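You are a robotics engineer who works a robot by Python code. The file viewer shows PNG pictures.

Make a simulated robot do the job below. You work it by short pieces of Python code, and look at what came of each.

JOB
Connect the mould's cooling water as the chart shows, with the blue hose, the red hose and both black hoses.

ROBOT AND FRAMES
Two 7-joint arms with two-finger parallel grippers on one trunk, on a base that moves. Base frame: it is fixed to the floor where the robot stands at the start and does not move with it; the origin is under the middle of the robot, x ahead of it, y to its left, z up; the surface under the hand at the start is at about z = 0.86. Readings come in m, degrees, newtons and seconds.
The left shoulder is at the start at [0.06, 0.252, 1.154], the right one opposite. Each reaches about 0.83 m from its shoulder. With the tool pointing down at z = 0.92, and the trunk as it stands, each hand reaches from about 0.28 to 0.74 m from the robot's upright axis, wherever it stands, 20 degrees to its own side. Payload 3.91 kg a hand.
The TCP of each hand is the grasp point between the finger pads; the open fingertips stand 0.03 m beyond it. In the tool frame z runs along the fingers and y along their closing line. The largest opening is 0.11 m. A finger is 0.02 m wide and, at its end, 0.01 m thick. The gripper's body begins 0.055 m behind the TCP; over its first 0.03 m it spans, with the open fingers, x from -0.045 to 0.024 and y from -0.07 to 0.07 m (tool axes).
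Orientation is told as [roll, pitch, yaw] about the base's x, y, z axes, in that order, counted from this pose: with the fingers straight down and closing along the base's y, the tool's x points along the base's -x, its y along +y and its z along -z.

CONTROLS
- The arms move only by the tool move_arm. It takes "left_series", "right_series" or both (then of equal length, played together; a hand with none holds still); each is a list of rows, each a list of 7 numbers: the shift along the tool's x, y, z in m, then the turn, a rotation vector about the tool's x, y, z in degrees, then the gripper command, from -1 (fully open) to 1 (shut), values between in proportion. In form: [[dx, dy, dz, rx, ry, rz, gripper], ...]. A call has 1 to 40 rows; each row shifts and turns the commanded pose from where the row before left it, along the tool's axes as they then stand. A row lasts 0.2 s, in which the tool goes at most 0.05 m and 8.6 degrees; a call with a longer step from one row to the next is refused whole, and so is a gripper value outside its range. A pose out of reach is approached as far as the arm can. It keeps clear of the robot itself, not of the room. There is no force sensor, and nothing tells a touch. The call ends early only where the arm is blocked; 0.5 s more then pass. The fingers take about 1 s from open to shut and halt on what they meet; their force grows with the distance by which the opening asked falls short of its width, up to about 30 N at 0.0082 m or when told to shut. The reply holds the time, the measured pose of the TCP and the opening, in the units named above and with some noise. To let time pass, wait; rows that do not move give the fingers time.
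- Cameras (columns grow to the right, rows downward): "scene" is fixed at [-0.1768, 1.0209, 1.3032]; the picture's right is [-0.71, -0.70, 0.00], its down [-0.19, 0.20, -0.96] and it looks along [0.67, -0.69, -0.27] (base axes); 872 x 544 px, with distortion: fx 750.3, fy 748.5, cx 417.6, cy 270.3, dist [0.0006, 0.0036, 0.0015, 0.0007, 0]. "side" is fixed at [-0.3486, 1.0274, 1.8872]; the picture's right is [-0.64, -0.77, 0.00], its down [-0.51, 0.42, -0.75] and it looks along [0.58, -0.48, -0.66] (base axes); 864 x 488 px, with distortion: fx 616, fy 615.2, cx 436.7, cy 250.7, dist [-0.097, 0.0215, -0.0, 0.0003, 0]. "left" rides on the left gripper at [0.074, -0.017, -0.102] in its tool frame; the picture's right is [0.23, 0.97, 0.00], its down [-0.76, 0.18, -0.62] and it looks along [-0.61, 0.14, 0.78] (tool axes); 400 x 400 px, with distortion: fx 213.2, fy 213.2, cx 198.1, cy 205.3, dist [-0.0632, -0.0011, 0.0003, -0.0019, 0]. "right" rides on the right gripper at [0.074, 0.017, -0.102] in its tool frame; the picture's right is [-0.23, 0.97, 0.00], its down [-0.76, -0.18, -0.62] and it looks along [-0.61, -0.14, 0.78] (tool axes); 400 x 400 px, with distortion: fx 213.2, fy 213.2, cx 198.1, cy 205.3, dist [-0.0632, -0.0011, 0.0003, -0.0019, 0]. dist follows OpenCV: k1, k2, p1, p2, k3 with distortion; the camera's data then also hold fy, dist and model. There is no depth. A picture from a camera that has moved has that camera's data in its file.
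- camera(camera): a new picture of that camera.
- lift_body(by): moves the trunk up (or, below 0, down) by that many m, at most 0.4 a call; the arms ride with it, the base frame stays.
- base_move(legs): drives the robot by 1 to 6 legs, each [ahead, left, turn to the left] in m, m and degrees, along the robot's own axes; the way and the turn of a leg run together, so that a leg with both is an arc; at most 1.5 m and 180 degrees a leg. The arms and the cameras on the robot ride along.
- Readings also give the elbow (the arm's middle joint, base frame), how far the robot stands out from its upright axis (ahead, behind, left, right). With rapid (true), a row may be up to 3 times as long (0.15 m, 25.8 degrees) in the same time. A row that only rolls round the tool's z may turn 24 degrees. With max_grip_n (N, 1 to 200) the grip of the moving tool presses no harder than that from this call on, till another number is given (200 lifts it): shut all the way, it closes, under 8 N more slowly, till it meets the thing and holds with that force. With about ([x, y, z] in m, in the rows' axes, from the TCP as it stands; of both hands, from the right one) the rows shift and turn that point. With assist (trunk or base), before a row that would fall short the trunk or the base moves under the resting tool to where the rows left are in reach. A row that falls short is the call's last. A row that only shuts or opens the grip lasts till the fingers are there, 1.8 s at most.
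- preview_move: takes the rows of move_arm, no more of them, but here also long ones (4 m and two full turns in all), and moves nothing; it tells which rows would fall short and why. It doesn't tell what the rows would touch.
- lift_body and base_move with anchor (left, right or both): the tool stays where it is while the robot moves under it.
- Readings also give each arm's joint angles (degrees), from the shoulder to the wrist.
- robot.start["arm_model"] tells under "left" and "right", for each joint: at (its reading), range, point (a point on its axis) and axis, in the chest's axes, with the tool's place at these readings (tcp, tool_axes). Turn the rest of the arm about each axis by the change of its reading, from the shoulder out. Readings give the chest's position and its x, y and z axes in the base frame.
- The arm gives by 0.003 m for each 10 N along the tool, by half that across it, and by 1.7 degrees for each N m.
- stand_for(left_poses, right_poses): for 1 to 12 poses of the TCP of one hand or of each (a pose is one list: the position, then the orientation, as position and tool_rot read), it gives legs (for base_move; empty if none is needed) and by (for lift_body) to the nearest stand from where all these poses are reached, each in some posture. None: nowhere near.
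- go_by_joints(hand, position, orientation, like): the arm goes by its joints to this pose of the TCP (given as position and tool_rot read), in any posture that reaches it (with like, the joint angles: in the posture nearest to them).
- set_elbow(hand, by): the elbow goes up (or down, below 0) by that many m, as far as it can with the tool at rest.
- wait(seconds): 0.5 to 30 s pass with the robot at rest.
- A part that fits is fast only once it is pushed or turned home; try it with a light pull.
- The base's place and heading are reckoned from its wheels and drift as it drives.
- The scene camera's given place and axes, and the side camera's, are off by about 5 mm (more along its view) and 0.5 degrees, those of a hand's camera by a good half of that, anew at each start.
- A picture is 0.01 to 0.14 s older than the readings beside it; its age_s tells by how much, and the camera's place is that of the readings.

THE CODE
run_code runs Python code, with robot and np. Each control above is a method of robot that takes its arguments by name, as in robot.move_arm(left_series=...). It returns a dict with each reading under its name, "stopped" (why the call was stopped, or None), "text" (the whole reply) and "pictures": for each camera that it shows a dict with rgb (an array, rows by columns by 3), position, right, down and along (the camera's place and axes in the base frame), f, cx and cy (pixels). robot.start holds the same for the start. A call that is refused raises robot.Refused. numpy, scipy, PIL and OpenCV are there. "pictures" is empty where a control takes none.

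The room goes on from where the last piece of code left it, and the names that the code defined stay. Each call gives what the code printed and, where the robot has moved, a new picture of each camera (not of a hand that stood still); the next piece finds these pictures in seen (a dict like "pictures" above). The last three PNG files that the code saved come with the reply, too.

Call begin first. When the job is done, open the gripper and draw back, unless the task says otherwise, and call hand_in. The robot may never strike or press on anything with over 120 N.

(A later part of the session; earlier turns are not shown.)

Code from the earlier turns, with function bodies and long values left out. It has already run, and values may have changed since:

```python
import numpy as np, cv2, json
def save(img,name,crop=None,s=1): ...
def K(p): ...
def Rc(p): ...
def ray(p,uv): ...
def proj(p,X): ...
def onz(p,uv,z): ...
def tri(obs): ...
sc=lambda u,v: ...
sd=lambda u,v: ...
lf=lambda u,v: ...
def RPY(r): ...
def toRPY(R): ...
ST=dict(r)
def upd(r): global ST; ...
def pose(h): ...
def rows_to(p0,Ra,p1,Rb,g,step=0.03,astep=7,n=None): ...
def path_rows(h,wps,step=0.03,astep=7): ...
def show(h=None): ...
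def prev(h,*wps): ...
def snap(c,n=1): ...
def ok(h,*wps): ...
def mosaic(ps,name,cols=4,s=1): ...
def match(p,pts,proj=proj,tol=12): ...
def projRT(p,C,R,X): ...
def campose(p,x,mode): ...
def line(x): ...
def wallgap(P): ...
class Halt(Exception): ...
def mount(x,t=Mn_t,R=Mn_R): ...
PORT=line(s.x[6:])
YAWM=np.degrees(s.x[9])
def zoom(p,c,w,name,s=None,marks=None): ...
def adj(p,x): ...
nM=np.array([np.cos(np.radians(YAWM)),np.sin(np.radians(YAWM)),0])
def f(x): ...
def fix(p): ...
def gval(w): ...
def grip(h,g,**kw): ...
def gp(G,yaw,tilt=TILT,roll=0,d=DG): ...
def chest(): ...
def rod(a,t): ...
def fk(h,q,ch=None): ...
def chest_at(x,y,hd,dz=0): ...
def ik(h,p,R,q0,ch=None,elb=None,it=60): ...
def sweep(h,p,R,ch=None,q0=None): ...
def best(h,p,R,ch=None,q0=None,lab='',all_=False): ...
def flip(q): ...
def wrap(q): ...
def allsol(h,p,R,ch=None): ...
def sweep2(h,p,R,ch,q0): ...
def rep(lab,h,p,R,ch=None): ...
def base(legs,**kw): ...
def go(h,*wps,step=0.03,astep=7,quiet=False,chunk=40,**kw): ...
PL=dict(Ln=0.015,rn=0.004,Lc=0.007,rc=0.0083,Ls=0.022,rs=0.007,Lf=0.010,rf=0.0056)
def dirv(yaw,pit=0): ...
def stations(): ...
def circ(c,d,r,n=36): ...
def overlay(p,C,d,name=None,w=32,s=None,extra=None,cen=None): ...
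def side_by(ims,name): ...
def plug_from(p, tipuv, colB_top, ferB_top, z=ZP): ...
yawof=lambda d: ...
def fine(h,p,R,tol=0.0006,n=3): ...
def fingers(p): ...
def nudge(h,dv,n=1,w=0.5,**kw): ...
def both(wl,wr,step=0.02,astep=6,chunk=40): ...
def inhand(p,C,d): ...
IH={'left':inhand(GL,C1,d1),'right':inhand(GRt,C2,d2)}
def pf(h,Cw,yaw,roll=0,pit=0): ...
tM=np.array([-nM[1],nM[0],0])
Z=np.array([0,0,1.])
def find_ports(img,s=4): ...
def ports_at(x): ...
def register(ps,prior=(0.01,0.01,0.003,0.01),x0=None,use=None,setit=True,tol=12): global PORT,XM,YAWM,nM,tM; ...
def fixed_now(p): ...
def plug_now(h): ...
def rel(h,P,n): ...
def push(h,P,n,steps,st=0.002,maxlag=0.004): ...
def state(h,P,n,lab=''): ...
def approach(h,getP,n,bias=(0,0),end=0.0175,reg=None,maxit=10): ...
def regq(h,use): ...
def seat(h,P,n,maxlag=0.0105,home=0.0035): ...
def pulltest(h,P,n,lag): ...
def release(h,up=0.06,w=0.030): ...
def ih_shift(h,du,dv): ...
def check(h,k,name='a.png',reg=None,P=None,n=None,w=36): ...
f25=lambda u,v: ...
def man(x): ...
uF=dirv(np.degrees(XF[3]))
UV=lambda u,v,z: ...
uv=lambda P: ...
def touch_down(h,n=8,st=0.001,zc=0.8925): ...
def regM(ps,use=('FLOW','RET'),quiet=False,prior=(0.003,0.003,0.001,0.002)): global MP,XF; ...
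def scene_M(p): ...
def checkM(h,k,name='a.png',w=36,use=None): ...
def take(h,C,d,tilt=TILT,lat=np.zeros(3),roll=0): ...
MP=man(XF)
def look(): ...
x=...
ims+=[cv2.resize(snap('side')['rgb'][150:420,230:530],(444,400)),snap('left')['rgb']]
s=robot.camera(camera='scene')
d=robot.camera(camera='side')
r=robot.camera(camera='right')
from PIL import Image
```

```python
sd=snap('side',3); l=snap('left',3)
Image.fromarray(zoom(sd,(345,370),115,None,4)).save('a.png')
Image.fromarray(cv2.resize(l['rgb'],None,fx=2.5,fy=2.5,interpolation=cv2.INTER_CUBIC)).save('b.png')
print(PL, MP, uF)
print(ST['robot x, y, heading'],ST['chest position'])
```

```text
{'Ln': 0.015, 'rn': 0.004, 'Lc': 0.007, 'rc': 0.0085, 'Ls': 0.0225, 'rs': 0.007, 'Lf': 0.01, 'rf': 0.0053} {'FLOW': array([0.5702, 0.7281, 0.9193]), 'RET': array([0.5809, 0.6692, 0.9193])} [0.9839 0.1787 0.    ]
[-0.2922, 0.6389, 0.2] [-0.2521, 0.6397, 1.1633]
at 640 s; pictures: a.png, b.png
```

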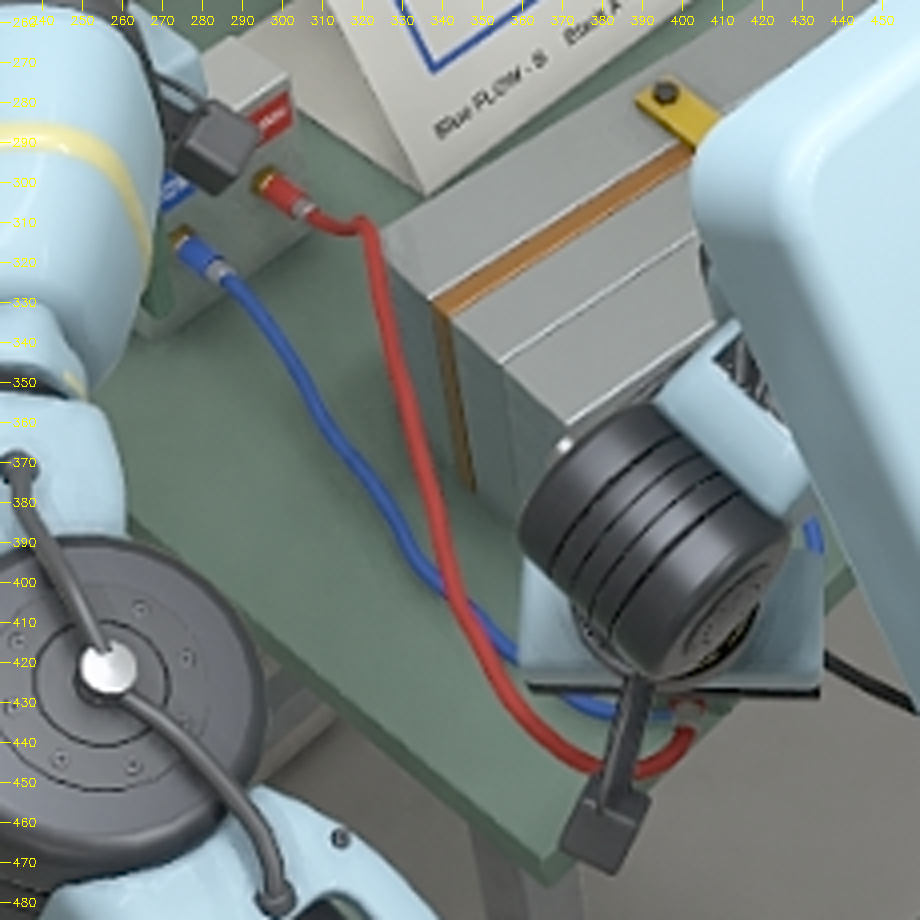

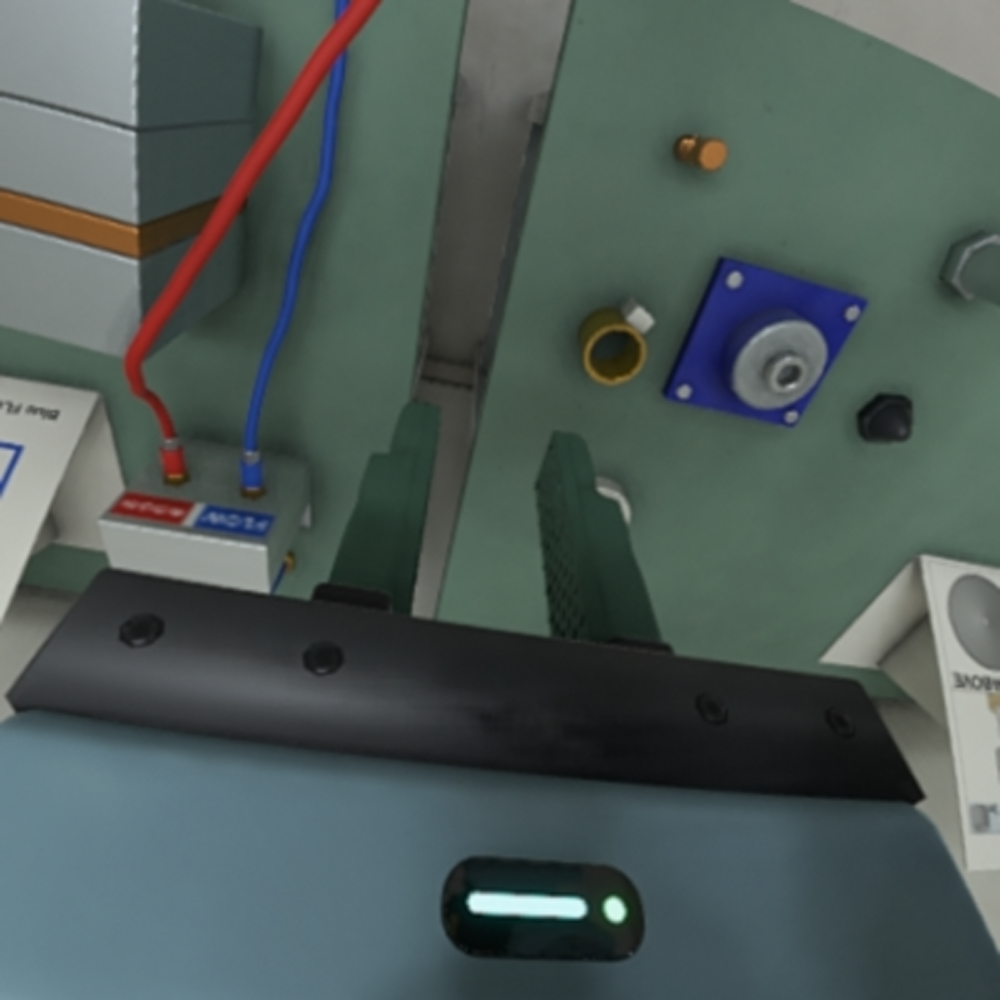

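```python
lf=fix(l); sf=fixed_now(sd)
Lp=np.array([(135,360),(165,305),(200,250),(250,178),(300,97),(360,10)])/2.5-0.3
Sp=np.array([(365,225),(375,275),(385,330),(410,450),(440,560),(480,660),(540,740)])/4+[229.5,254.5]
tt=np.linspace(0,len(Sp)-1,300);Sd=np.stack([np.interp(tt,range(len(Sp)),Sp[:,i]) for i in (0,1)],1)
for uv in Lp:
    best=None
    for z in np.arange(0.90,1.08,0.001):
        X=onz(lf,uv,z);q=proj(sf,X);e=np.linalg.norm(Sd-q,axis=1).min()
        if best is None or e<best[0]: best=(e,X)
    print(best)
print('corner',onz(lf,np.array([139,357])/2.5,1.0),onz(lf,np.array([137,128])/2.5,1.0))
```

```text
(np.float64(0.06734143461487725), array([0.4432, 0.6749, 0.991 ]))
(np.float64(0.08247945987146033), array([0.3998, 0.6944, 1.003 ]))
(np.float64(0.07963771920593866), array([0.3664, 0.7093, 1.006 ]))
(np.float64(0.11550102934056349), array([0.3295, 0.7254, 1.004 ]))
(np.float64(0.1468665096668573), array([0.2928, 0.7404, 1.009 ]))
(np.float64(0.12426165032199284), array([0.2581, 0.7537, 1.006 ]))
corner [0.4351 0.6818 1.    ] [0.3285 0.6762 1.    ]
at 640 s; pictures: none, as the robot has not moved
```

```python
p,R=pose('right'); go('right',(p+[0.02,0,0],R),step=0.01)
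w=(np.array([0.355,0.716,1.09]),[0,0,-10])
print(ok('left',(np.array([0.355,0.716,1.16]),[0,0,-10]),w,(np.array([0.355,0.716,1.01]),[0,0,-10]),(np.array([0.365,0.765,1.0]),[0,0,-10])))
go('left',(np.array([0.355,0.75,1.15]),[0,0,-10]),w,step=0.02)
l=fix(snap('left',3))
Image.fromarray(zoom(l,(170,140),100,None,5,marks=np.array([proj(l,np.array([0.355,0.716,1.005])),proj(l,np.array([0.355,0.716,0.985]))]))).save('a.png')
```

```text
right [0.1426, 0.7138, 1.0253] [0.0, -20.0, -39.9] open 0.0145 q [137.9, -6.4, -103.9, 90.4, 98.5, -88.1, 133.3] elb [0.073, 0.4573, 1.2744]
False
left [0.3524, 0.7134, 1.0898] [0.1, 0.1, -10.3] open 0.0303 q [131.3, -0.9, -104.5, 34.5, -68.9, 95.4, -156.3] elb [0.086, 0.8605, 1.2372]
at 645 s; pictures: scene, right, left, side, a.png
```

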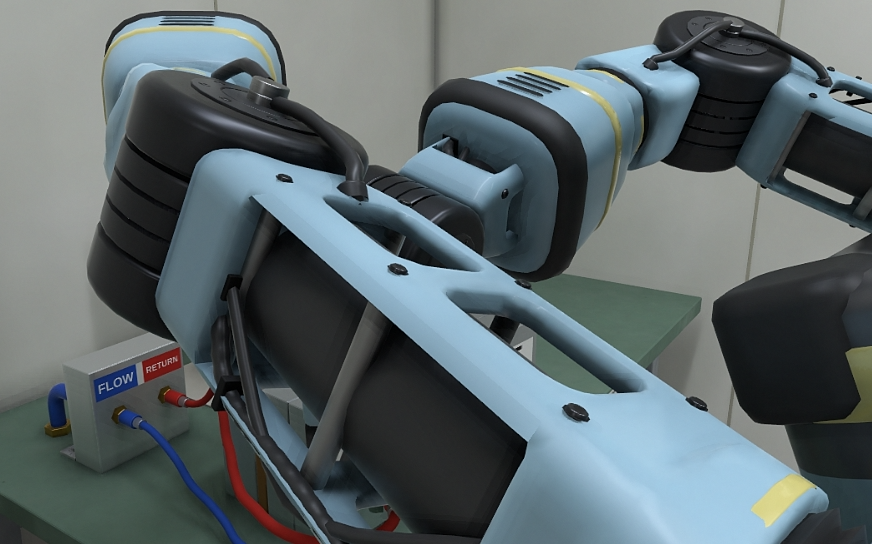

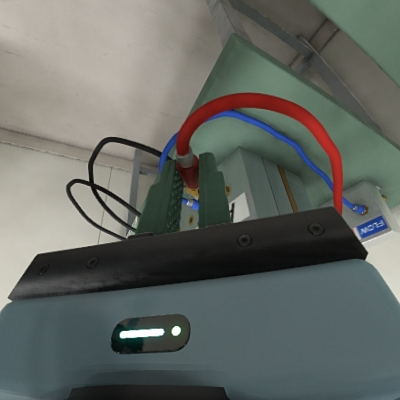

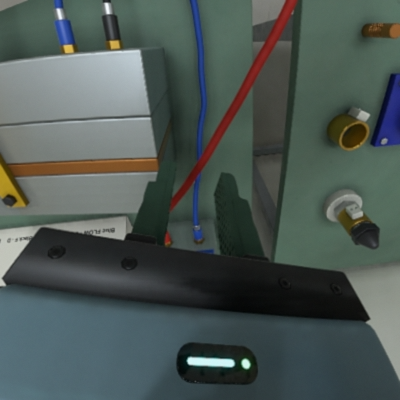

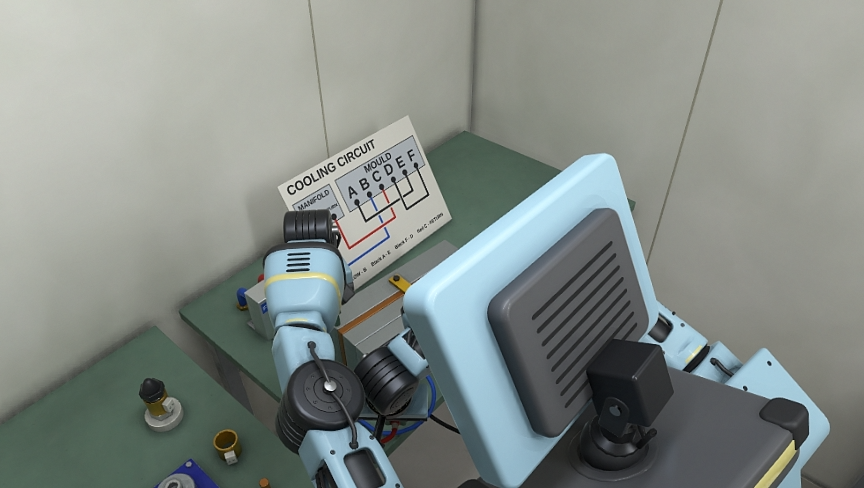

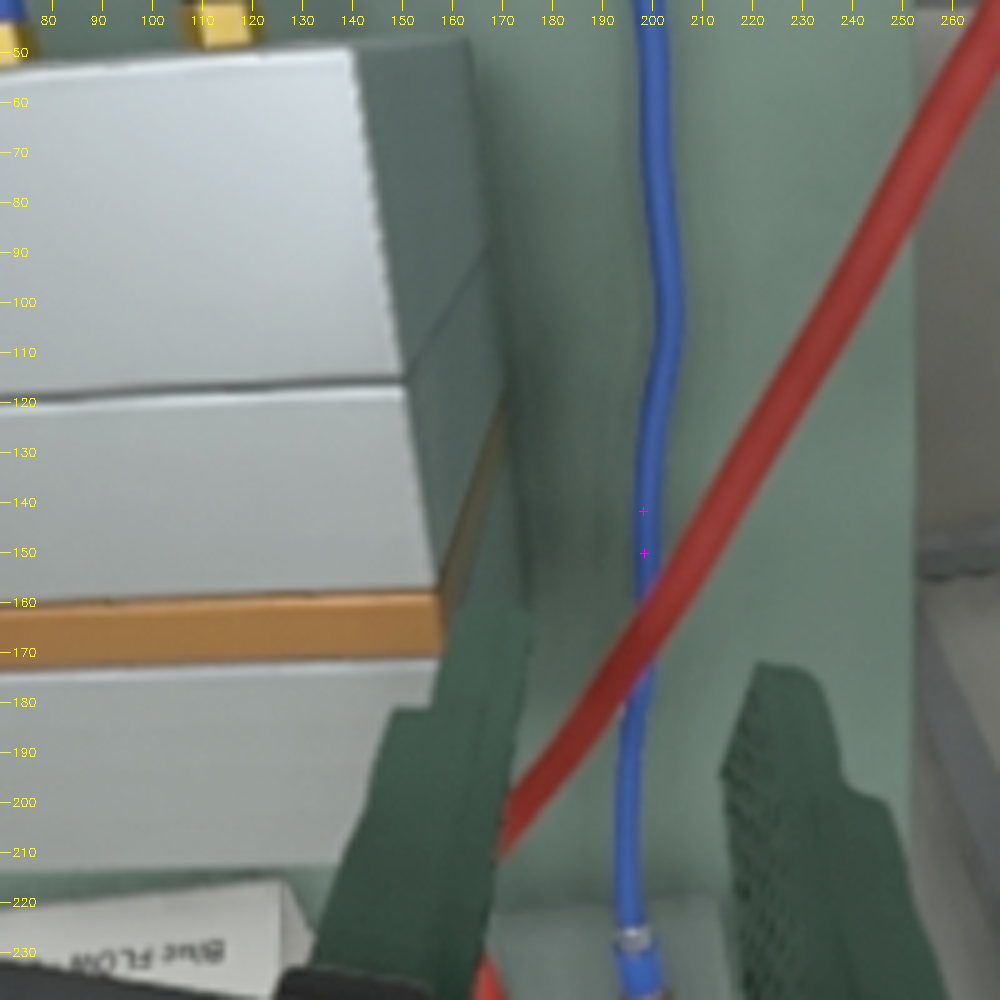

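```python
for x,y in [(0.352,0.722),(0.34,0.728),(0.325,0.735)]:
  for yaw in (-10,0):
    for tl in (0,-10):
        W=[(np.array([x,y,1.09]),[0,tl,yaw]),(np.array([x,y,1.012]),[0,tl,yaw]),(np.array([x+0.005,y+0.045,1.005]),[0,tl,yaw])]
        t=robot.preview_move(left_series=path_rows('left',W,0.1,20))['text']
        print(x,yaw,tl,t[:200].replace('\n',' '))
```

```text
0.352 -10 0 every row is in reach
0.352 -10 -10 every row is in reach
0.352 0 0 every row is in reach
0.352 0 -10 every row is in reach
0.34 -10 0 every row is in reach
0.34 -10 -10 every row is in reach
0.34 0 0 every row is in reach
0.34 0 -10 every row is in reach
0.325 -10 0 every row is in reach
0.325 -10 -10 every row is in reach
0.325 0 0 every row is in reach
0.325 0 -10 every row is in reach
at 645 s; pictures: scene, side
```

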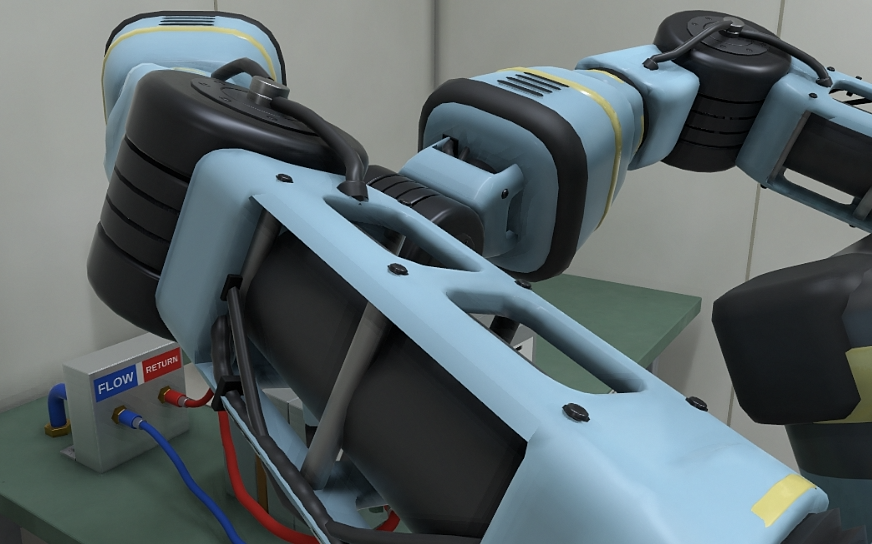

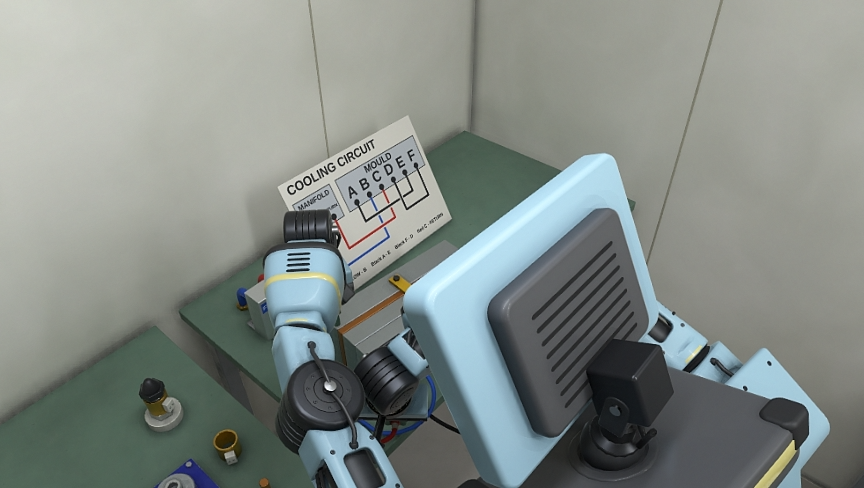

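```python
go('left',(np.array([0.352,0.722,1.085]),[0,0,-10]),(np.array([0.352,0.722,1.012]),[0,0,-10]),step=0.012)
l1=snap('left',2)
go('left',(np.array([0.356,0.760,1.008]),[0,0,-10]),step=0.006)
l2=snap('left',2)
side_by([zoom(l1,(190,170),90,None,4),zoom(l2,(190,170),90,None,4)],'a.png')
```

```text
left [0.3544, 0.7236, 1.0109] [0.1, 0.0, -9.8] open 0.0303 q [125.5, 4.0, -105.9, 43.8, -71.9, 87.4, -152.2] elb [0.0911, 0.8883, 1.2075]
left [0.3563, 0.759, 1.0089] [0.1, 0.0, -9.8] open 0.0303 q [127.2, 9.2, -108.6, 48.8, -70.2, 85.6, -153.3] elb [0.0936, 0.9212, 1.2091]
at 649 s; pictures: scene, left, side, a.png
```

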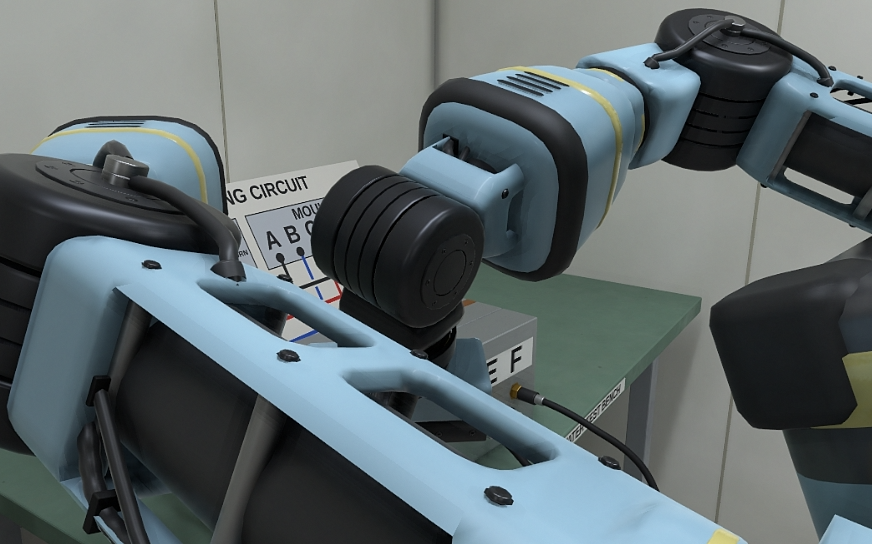

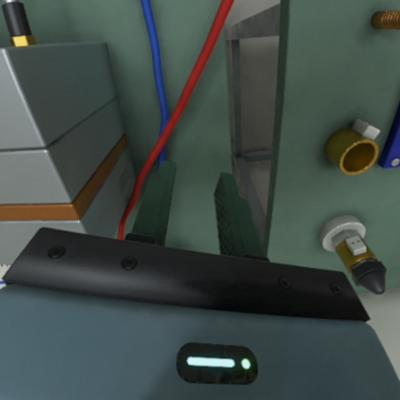

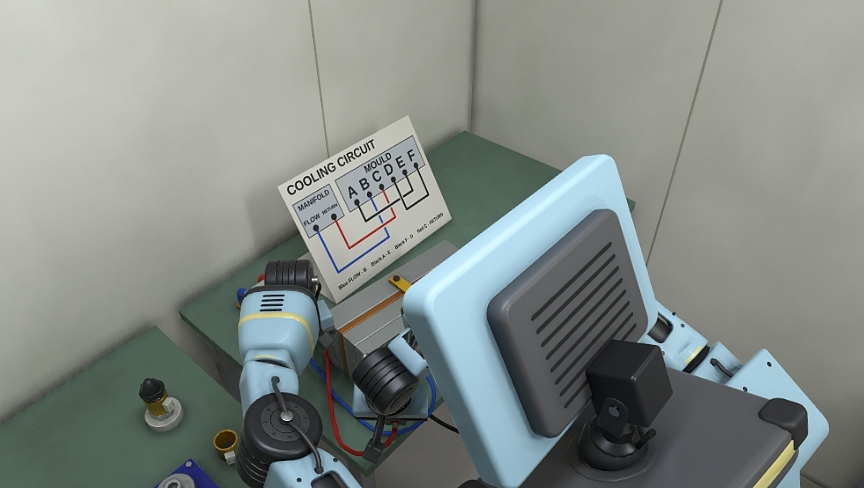

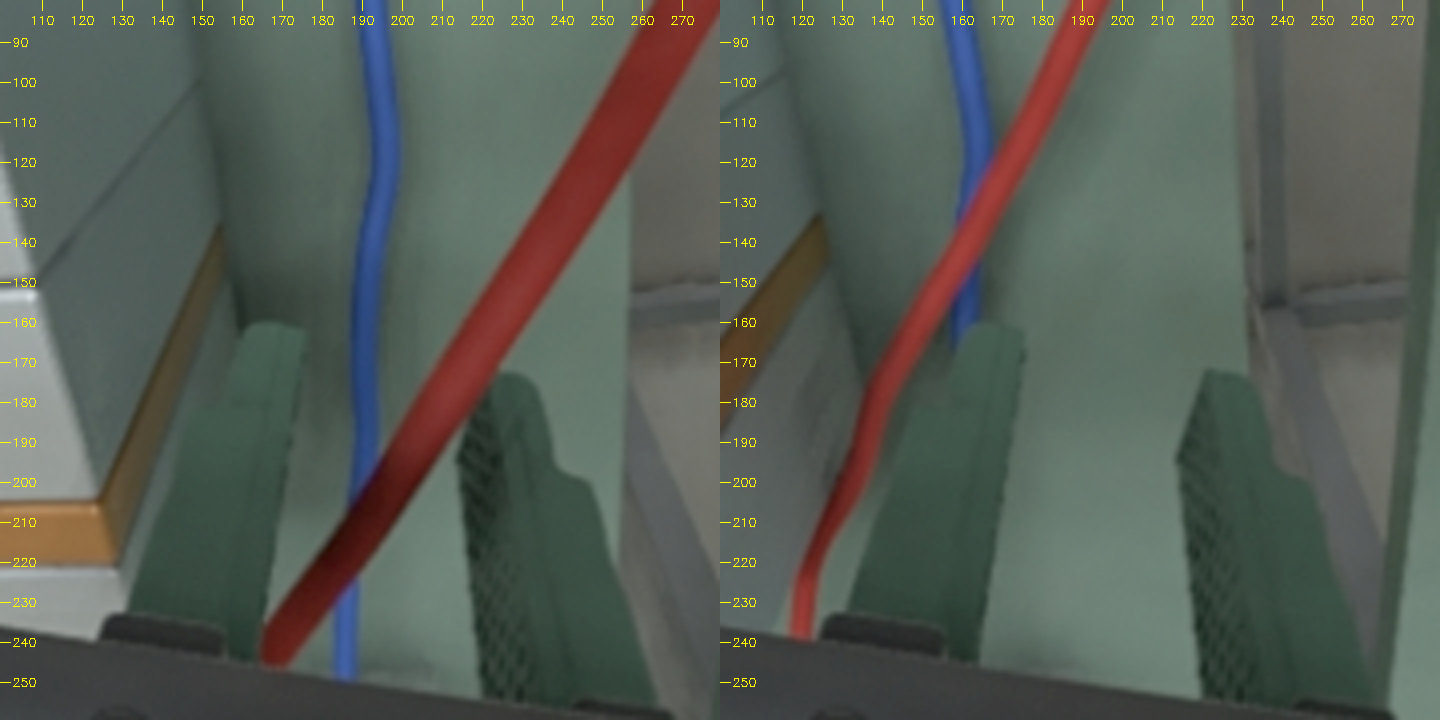

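```python
go('left',(np.array([0.35,0.762,1.08]),[0,0,-5]),(np.array([0.32,0.85,1.16]),[0,0,10]),step=0.02)
W=[pf('right',[0.19,0.65,0.985],-35),pf('right',[0.225,0.585,0.975],-22)]
print(ok('right',*W))
if ok('right',*W): go('right',*W,step=0.012,astep=4)
```

```text
left [0.318, 0.8531, 1.1601] [-0.1, -0.2, 9.7] open 0.0303 q [141.6, 22.5, -106.4, 57.8, -66.2, 98.4, -137.3] elb [0.0486, 0.9927, 1.2921]
True
right [0.2, 0.5981, 0.999] [0.1, -20.0, -22.4] open 0.0145 q [136.7, 14.8, -110.3, 104.4, 87.9, -77.8, 110.9] elb [0.0779, 0.3323, 1.2639]
at 657 s; pictures: scene, right, left, side
```

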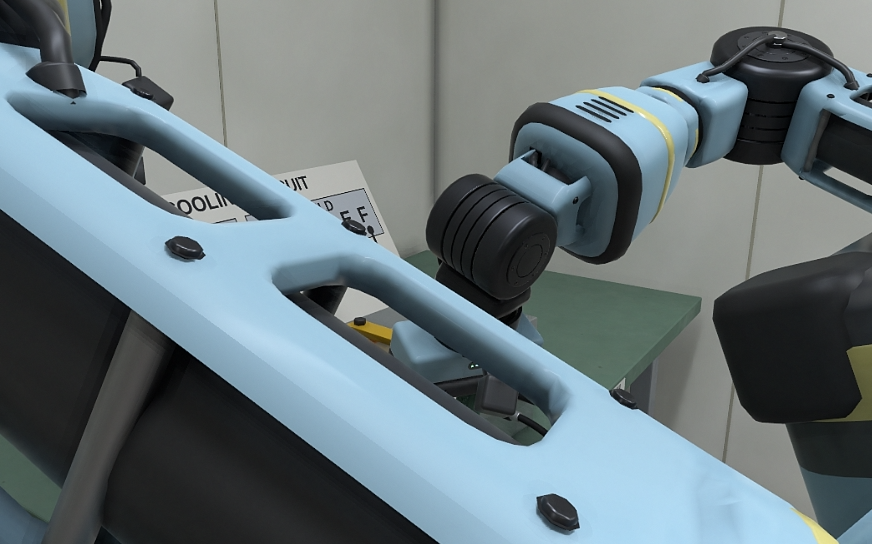

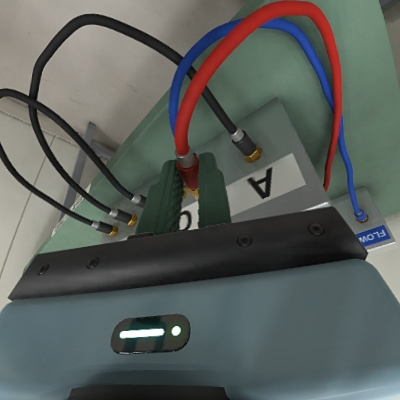

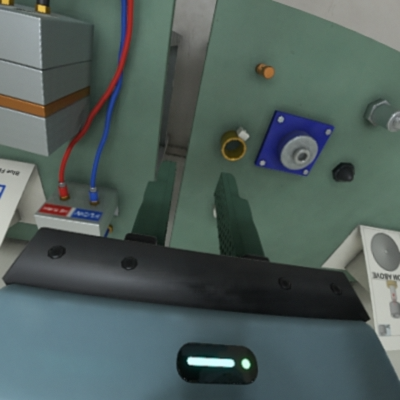

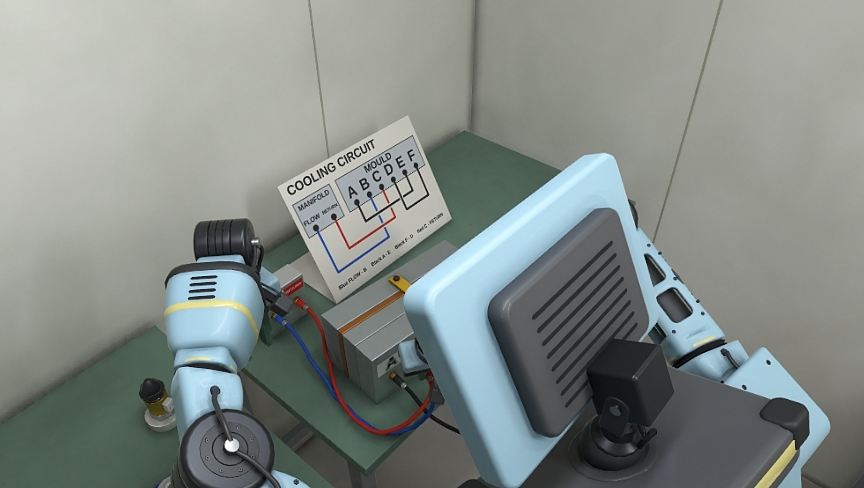

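```python
W=[pf('right',[0.235,0.535,0.97],-5)]
print(ok('right',*W))
go('right',*W,step=0.012,astep=4)
b=ST['robot x, y, heading']
base([[-0.217-b[0],0.44-b[1],0]],anchor='right'); show()
w=(np.array([0.38,0.66,1.17]),[0,0,10])
if ok('left',w): go('left',w)
```

```text
True
right [0.207, 0.5366, 0.9943] [-0.2, -20.0, -4.8] open 0.0145 q [136.4, 28.3, -111.5, 112.4, 82.9, -72.2, 90.1] elb [0.0546, 0.261, 1.2571]
base [-0.2218, 0.4385, 0.3] chest [-0.1778, 0.4379, 1.1684] out [0.665, 0.282, 0.429, 0.311]
left [0.3953, 0.6529, 1.1598] [-0.1, -0.3, 9.8] open 0.0303 q [141.5, 22.4, -107.7, 57.9, -65.4, 97.5, -137.6] elb [0.1265, 0.7927, 1.2957]
right [0.2066, 0.535, 0.9951] [-0.1, -20.0, -4.7] open 0.0145 q [133.1, -4.2, -104.4, 98.6, 87.1, -78.0, 108.2] elb [0.1574, 0.2412, 1.2577]
left [0.3809, 0.6595, 1.1692] [-0.1, -0.2, 9.8] open 0.0303 q [143.3, 25.3, -107.2, 62.6, -65.1, 98.2, -135.7] elb [0.117, 0.8088, 1.3015]
at 665 s; pictures: scene, right, left, side
```

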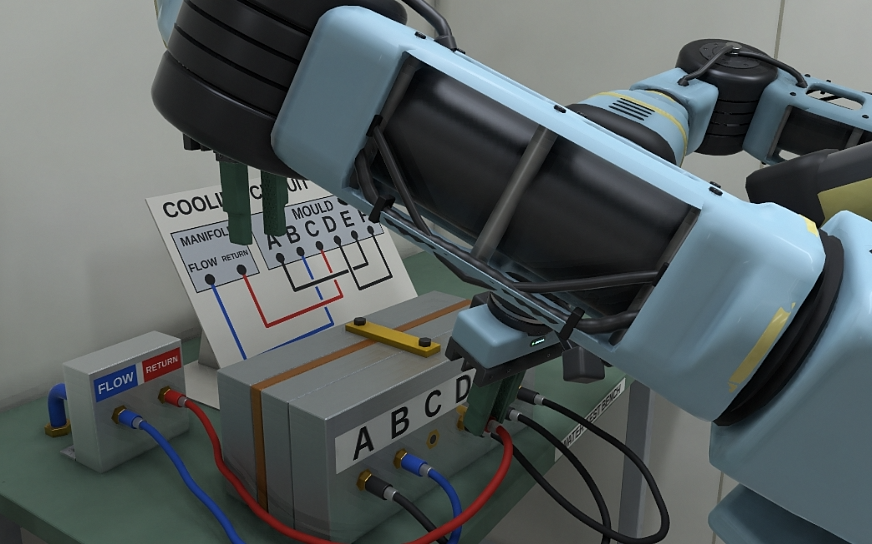

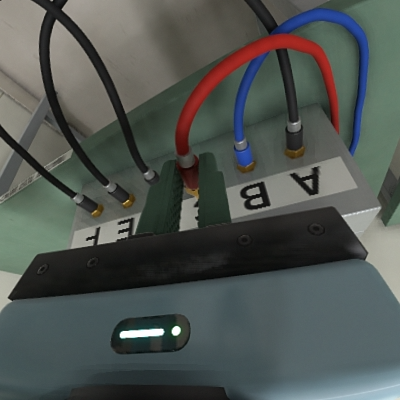

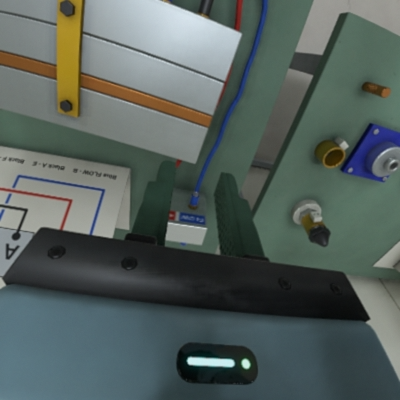

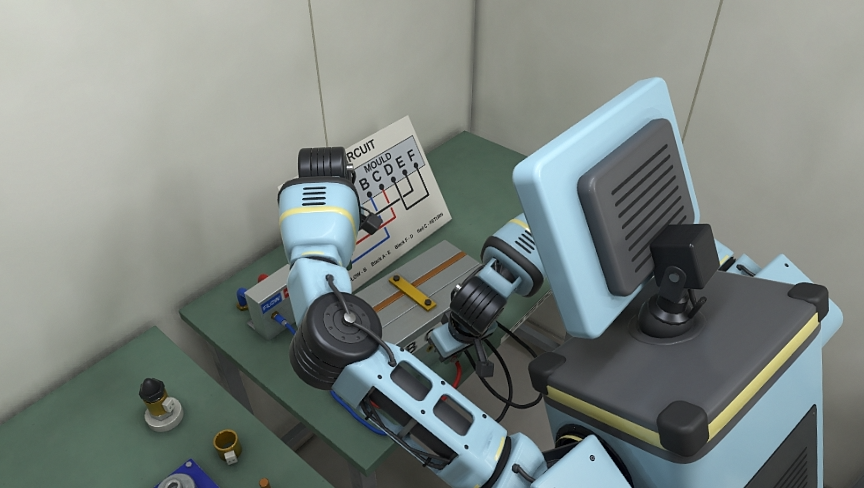

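```python
go('right',pf('right',PORT['C']-0.045*nM-0.036*tM+0.032*Z,YAWM),step=0.01,astep=3)
a=fix(snap('right',3))
print(match(a,{'C':PORT['C']},tol=12), proj(a,PORT['C']))
C,d=plug_now('right')
ex=[circ(PORT[k],nM,0.0047) for k in 'ABCDEF']
im=overlay(a,C,d,w=80,extra=ex); Image.fromarray(im).save('a.png')
```

```text
right [0.2194, 0.483, 0.9757] [0.1, -19.9, 3.8] open 0.0145 q [131.5, 5.9, -106.9, 107.8, 81.5, -73.3, 100.4] elb [0.165, 0.185, 1.2501]
{'C': array([239.039 , 180.3179])} [238.8599 179.8465]
at 667 s; pictures: scene, right, side, a.png
```

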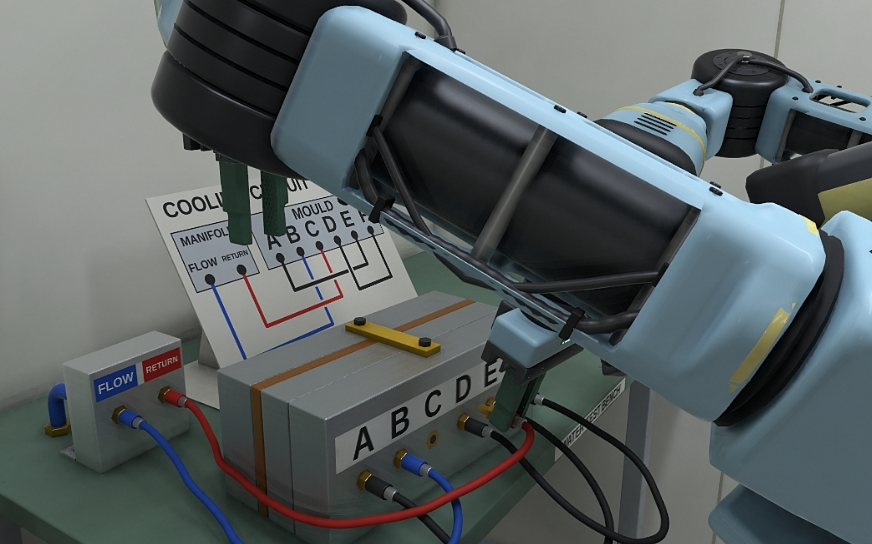

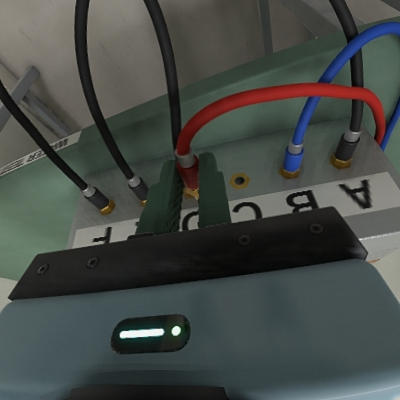

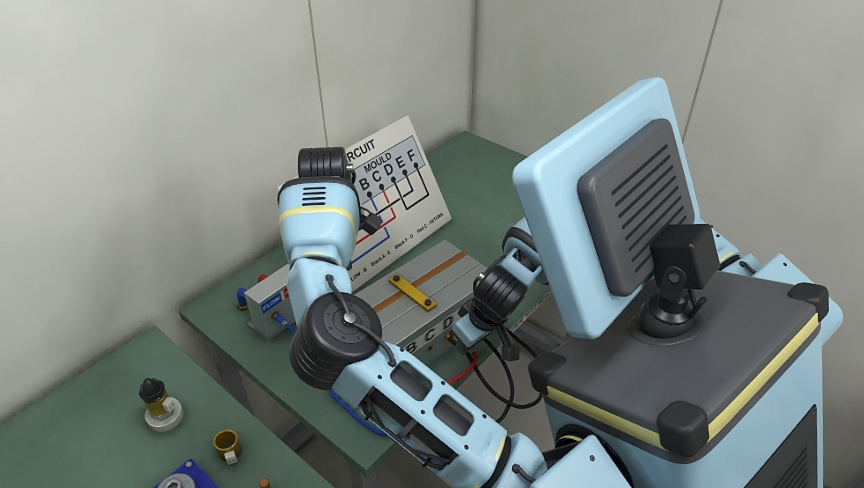

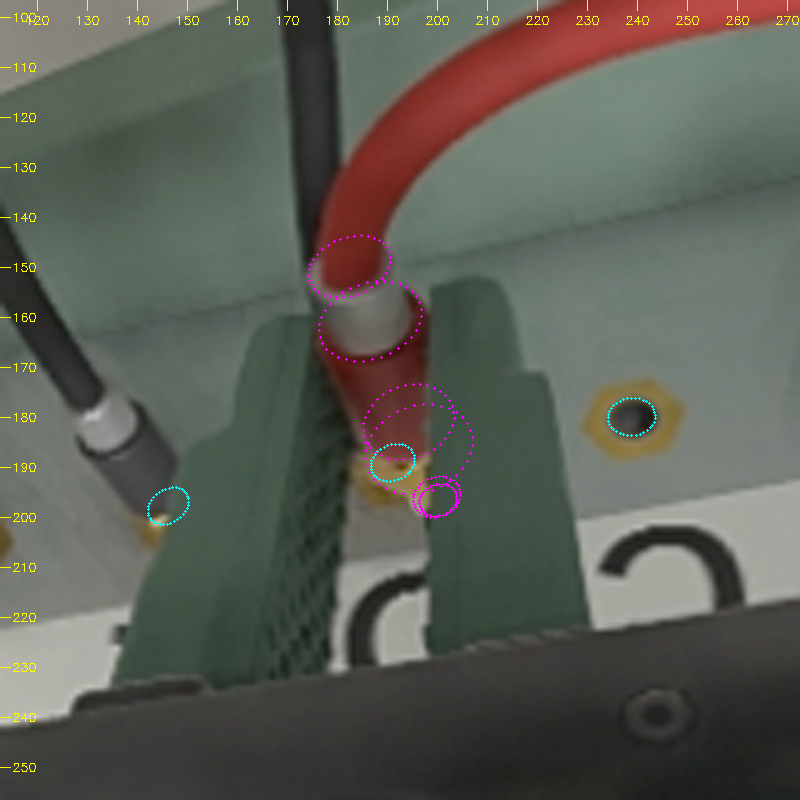

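```python
a2=fix(snap('right',3))
register([a,a2],use='C',prior=(0.01,0.01,0.001,0.005))
go('right',pf('right',PORT['C']-0.04*nM+0.028*Z,YAWM),pf('right',PORT['C']-0.034*nM,YAWM),step=0.008,astep=3)
fine('right',*pf('right',PORT['C']-0.027*nM,YAWM))
a,s1=check('right','C')
```

```text
reg CC mm [-4.4  5.3  0.4] deg -0.27 rms px 0.01
right [0.2272, 0.5217, 0.9432] [0.1, -19.8, 3.9] open 0.0145 q [127.2, -1.3, -108.7, 99.2, 79.5, -71.7, 100.1] elb [0.1672, 0.2265, 1.225]
right fine err mm [ 0.6 -0.5 -0.2] rot [-0.  -0.1 -0.1]
right tip rel port: along -12.6 left 0.5 up 0.1 mm | collar gap 27.6 | yaw err -0.1 pitch -0.1
at 674 s; pictures: scene, right, side, a.png
```

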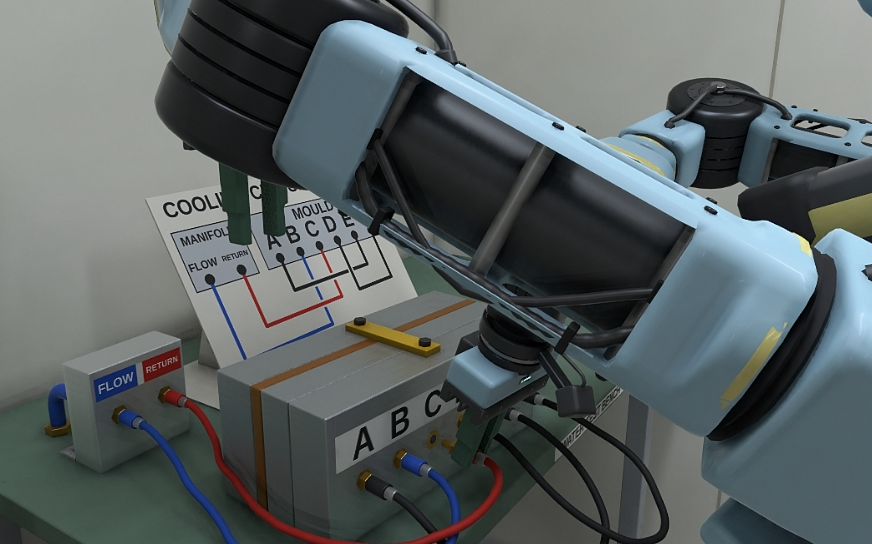

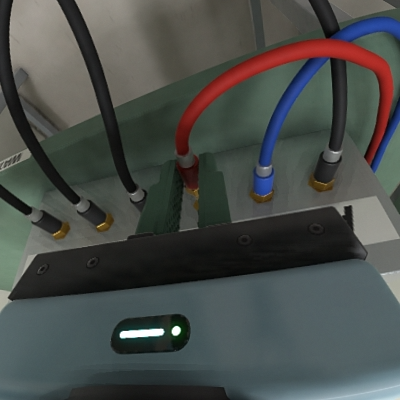

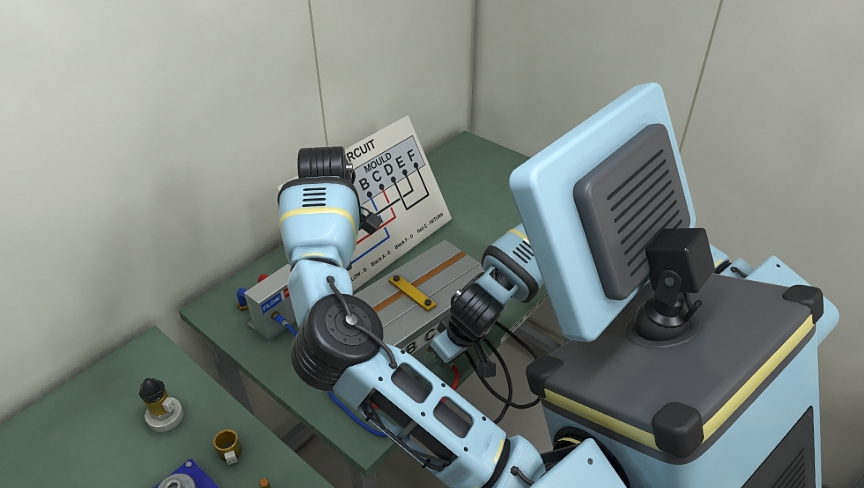

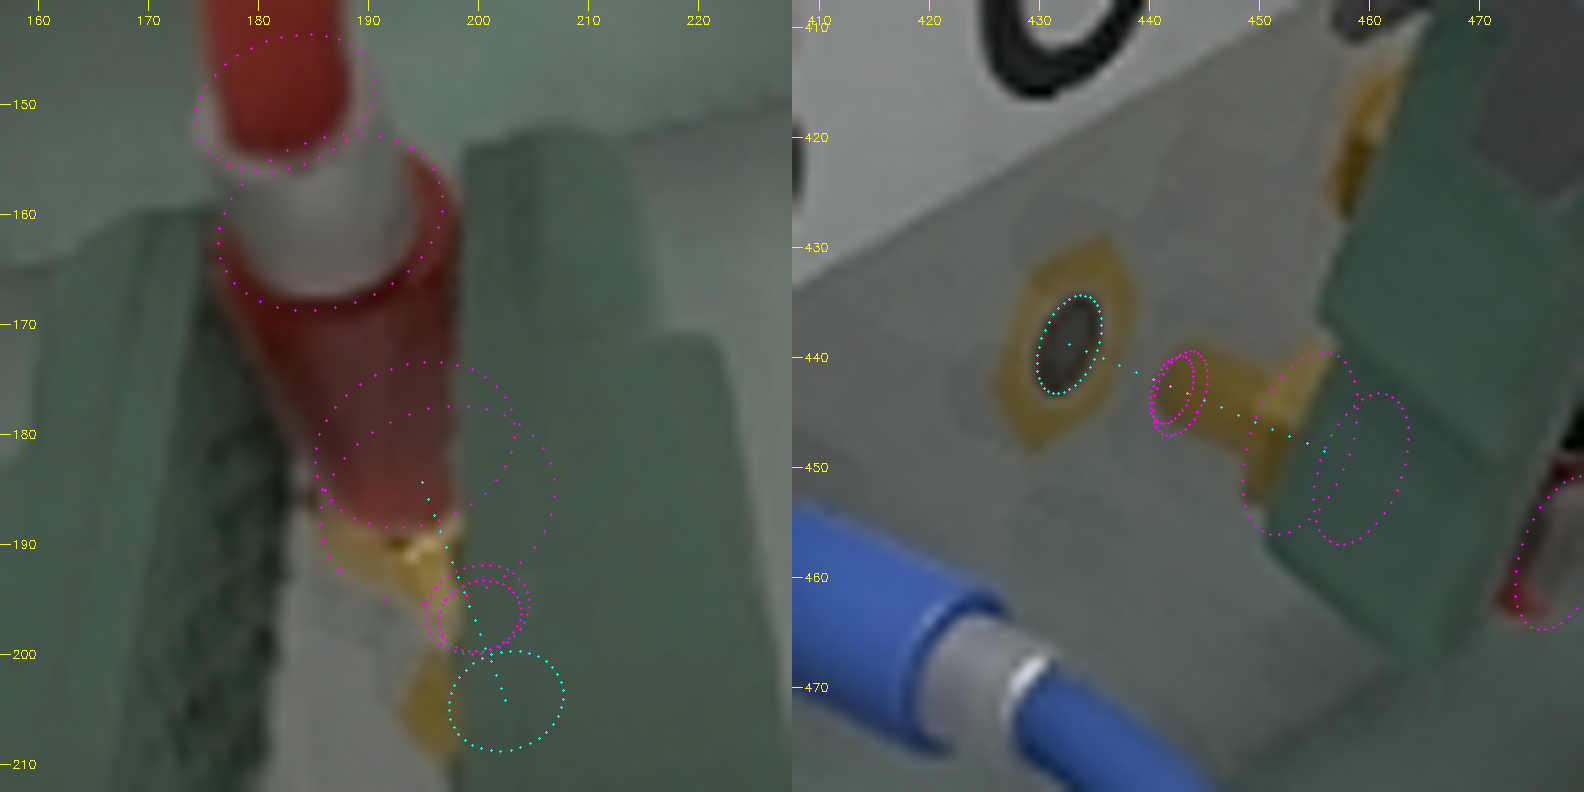

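```python
print(approach('right',lambda:PORT['C'],nM,bias=(0.001,-0.0005),end=0.0185))
a,s1=check('right','C',w=28)
```

```text
gap 27.6 left -0.5 up 0.6
  gap 25.4 left -0.2 up 0.9
  gap 23.1 left -2.2 up 1.3
  gap 21.4 left -1.7 up -0.8
  gap 19.9 left 1.2 up 0.1
  gap 17.0 left 1.0 up 1.8
  gap 19.2 left -0.3 up -0.1
True
right tip rel port: along -4.2 left 0.7 up -0.6 mm | collar gap 19.2 | yaw err 0.0 pitch -0.2
at 680 s; pictures: scene, right, side, a.png
```

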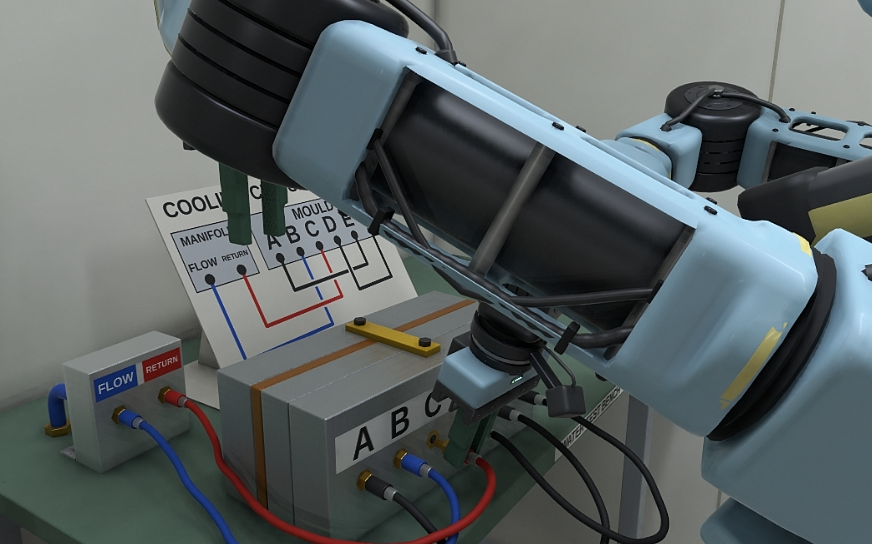

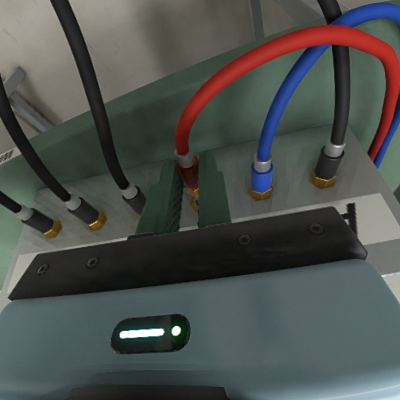

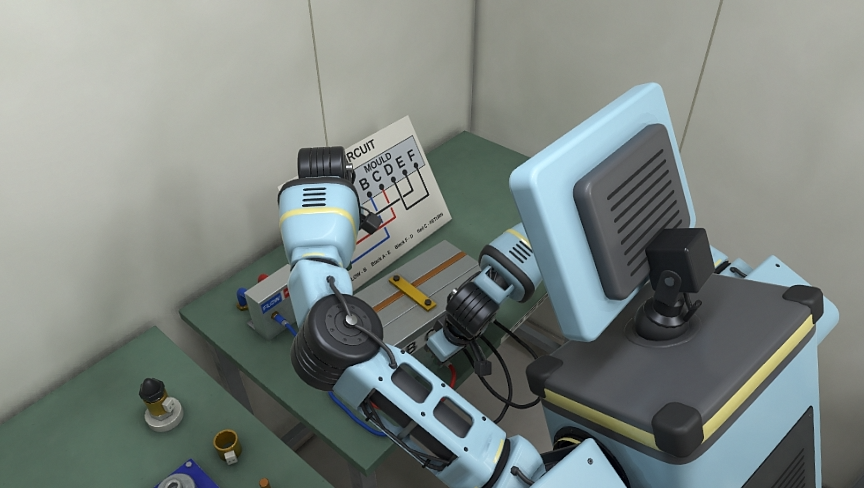

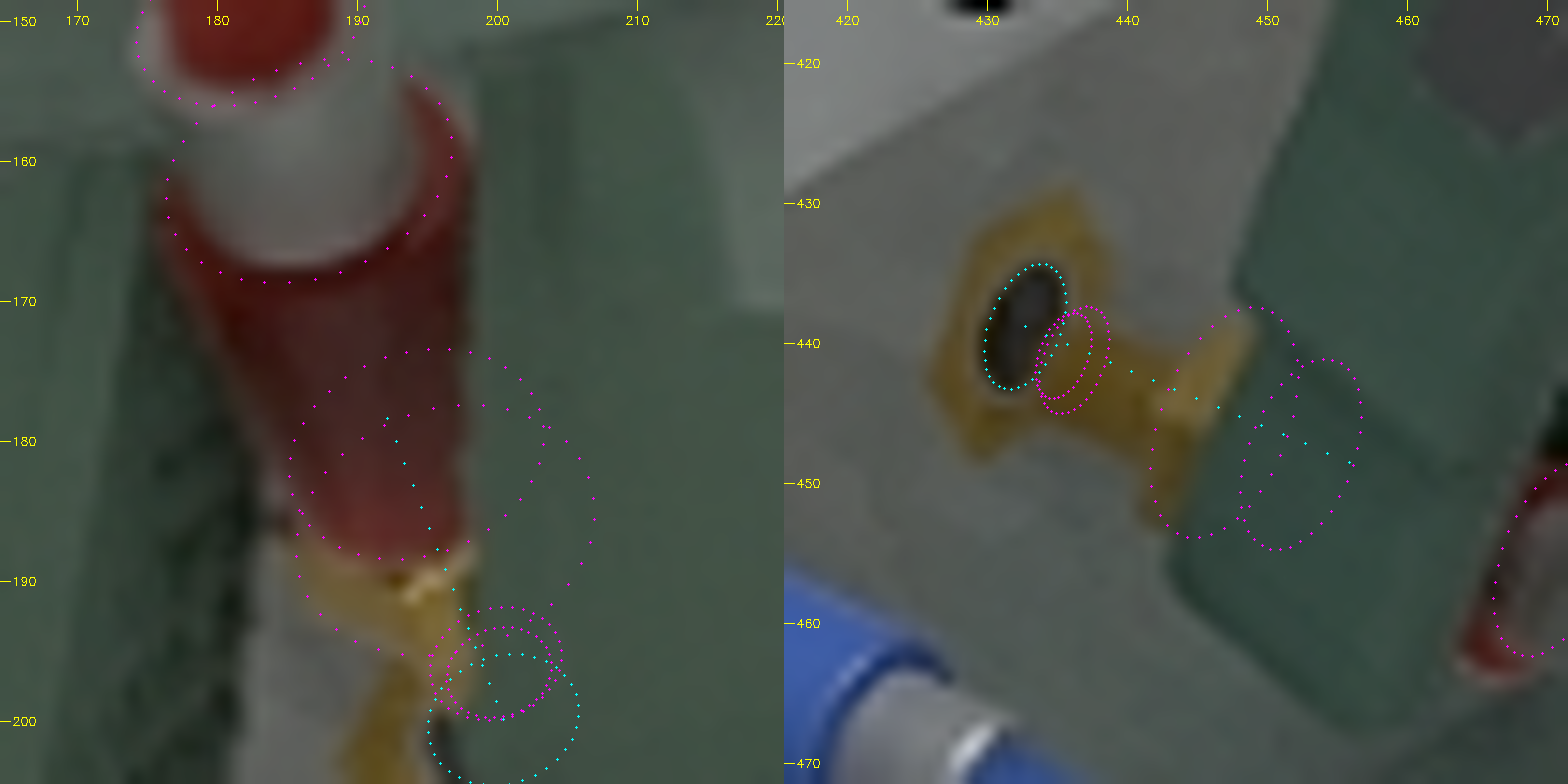

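```python
nudge('right',0.002*nM-0.0003*tM+0.0004*Z); state('right',PORT['C'],nM,'start')
lag=seat('right',PORT['C'],nM); print(lag)
a,s1=check('right','C',w=28)
```

```text
start gap 17.2 left 0.1 up -1.0 pitch 0.0 open 14.5
  lag -1.4 gap 13.8 left 0.7 up -1.1 pitch 0.0 open 14.5
  lag 0.7 gap 13.9 left 1.1 up -1.8 pitch -0.2 open 14.5
  lag 0.7 gap 11.9 left 0.4 up 0.5 pitch -0.2 open 14.5
  lag 2.3 gap 11.5 left 0.8 up -1.0 pitch -0.4 open 14.5
  lag 1.6 gap 8.8 left 0.8 up -0.8 pitch -0.3 open 14.5
  lag 2.4 gap 7.6 left -0.2 up -0.1 pitch -0.2 open 14.5
  lag 2.6 gap 5.8 left 0.8 up -0.9 pitch -0.3 open 14.5
  lag 4.0 gap 5.2 left 1.4 up -0.8 pitch -0.7 open 14.5
  lag 5.9 gap 5.1 left 1.3 up -0.7 pitch -0.8 open 14.5
  lag 7.9 gap 5.1 left 1.4 up -2.0 pitch -1.1 open 14.5
  lag 5.6 gap 0.8 left 0.3 up -1.2 pitch -1.0 open 14.5
  lag 7.5 gap 0.7 left 0.3 up -1.2 pitch -1.1 open 14.5
0.007538048493926541
right tip rel port: along 14.3 left 0.3 up -1.5 mm | collar gap 0.7 | yaw err 0.1 pitch -1.1
at 693 s; pictures: scene, right, side, a.png
```

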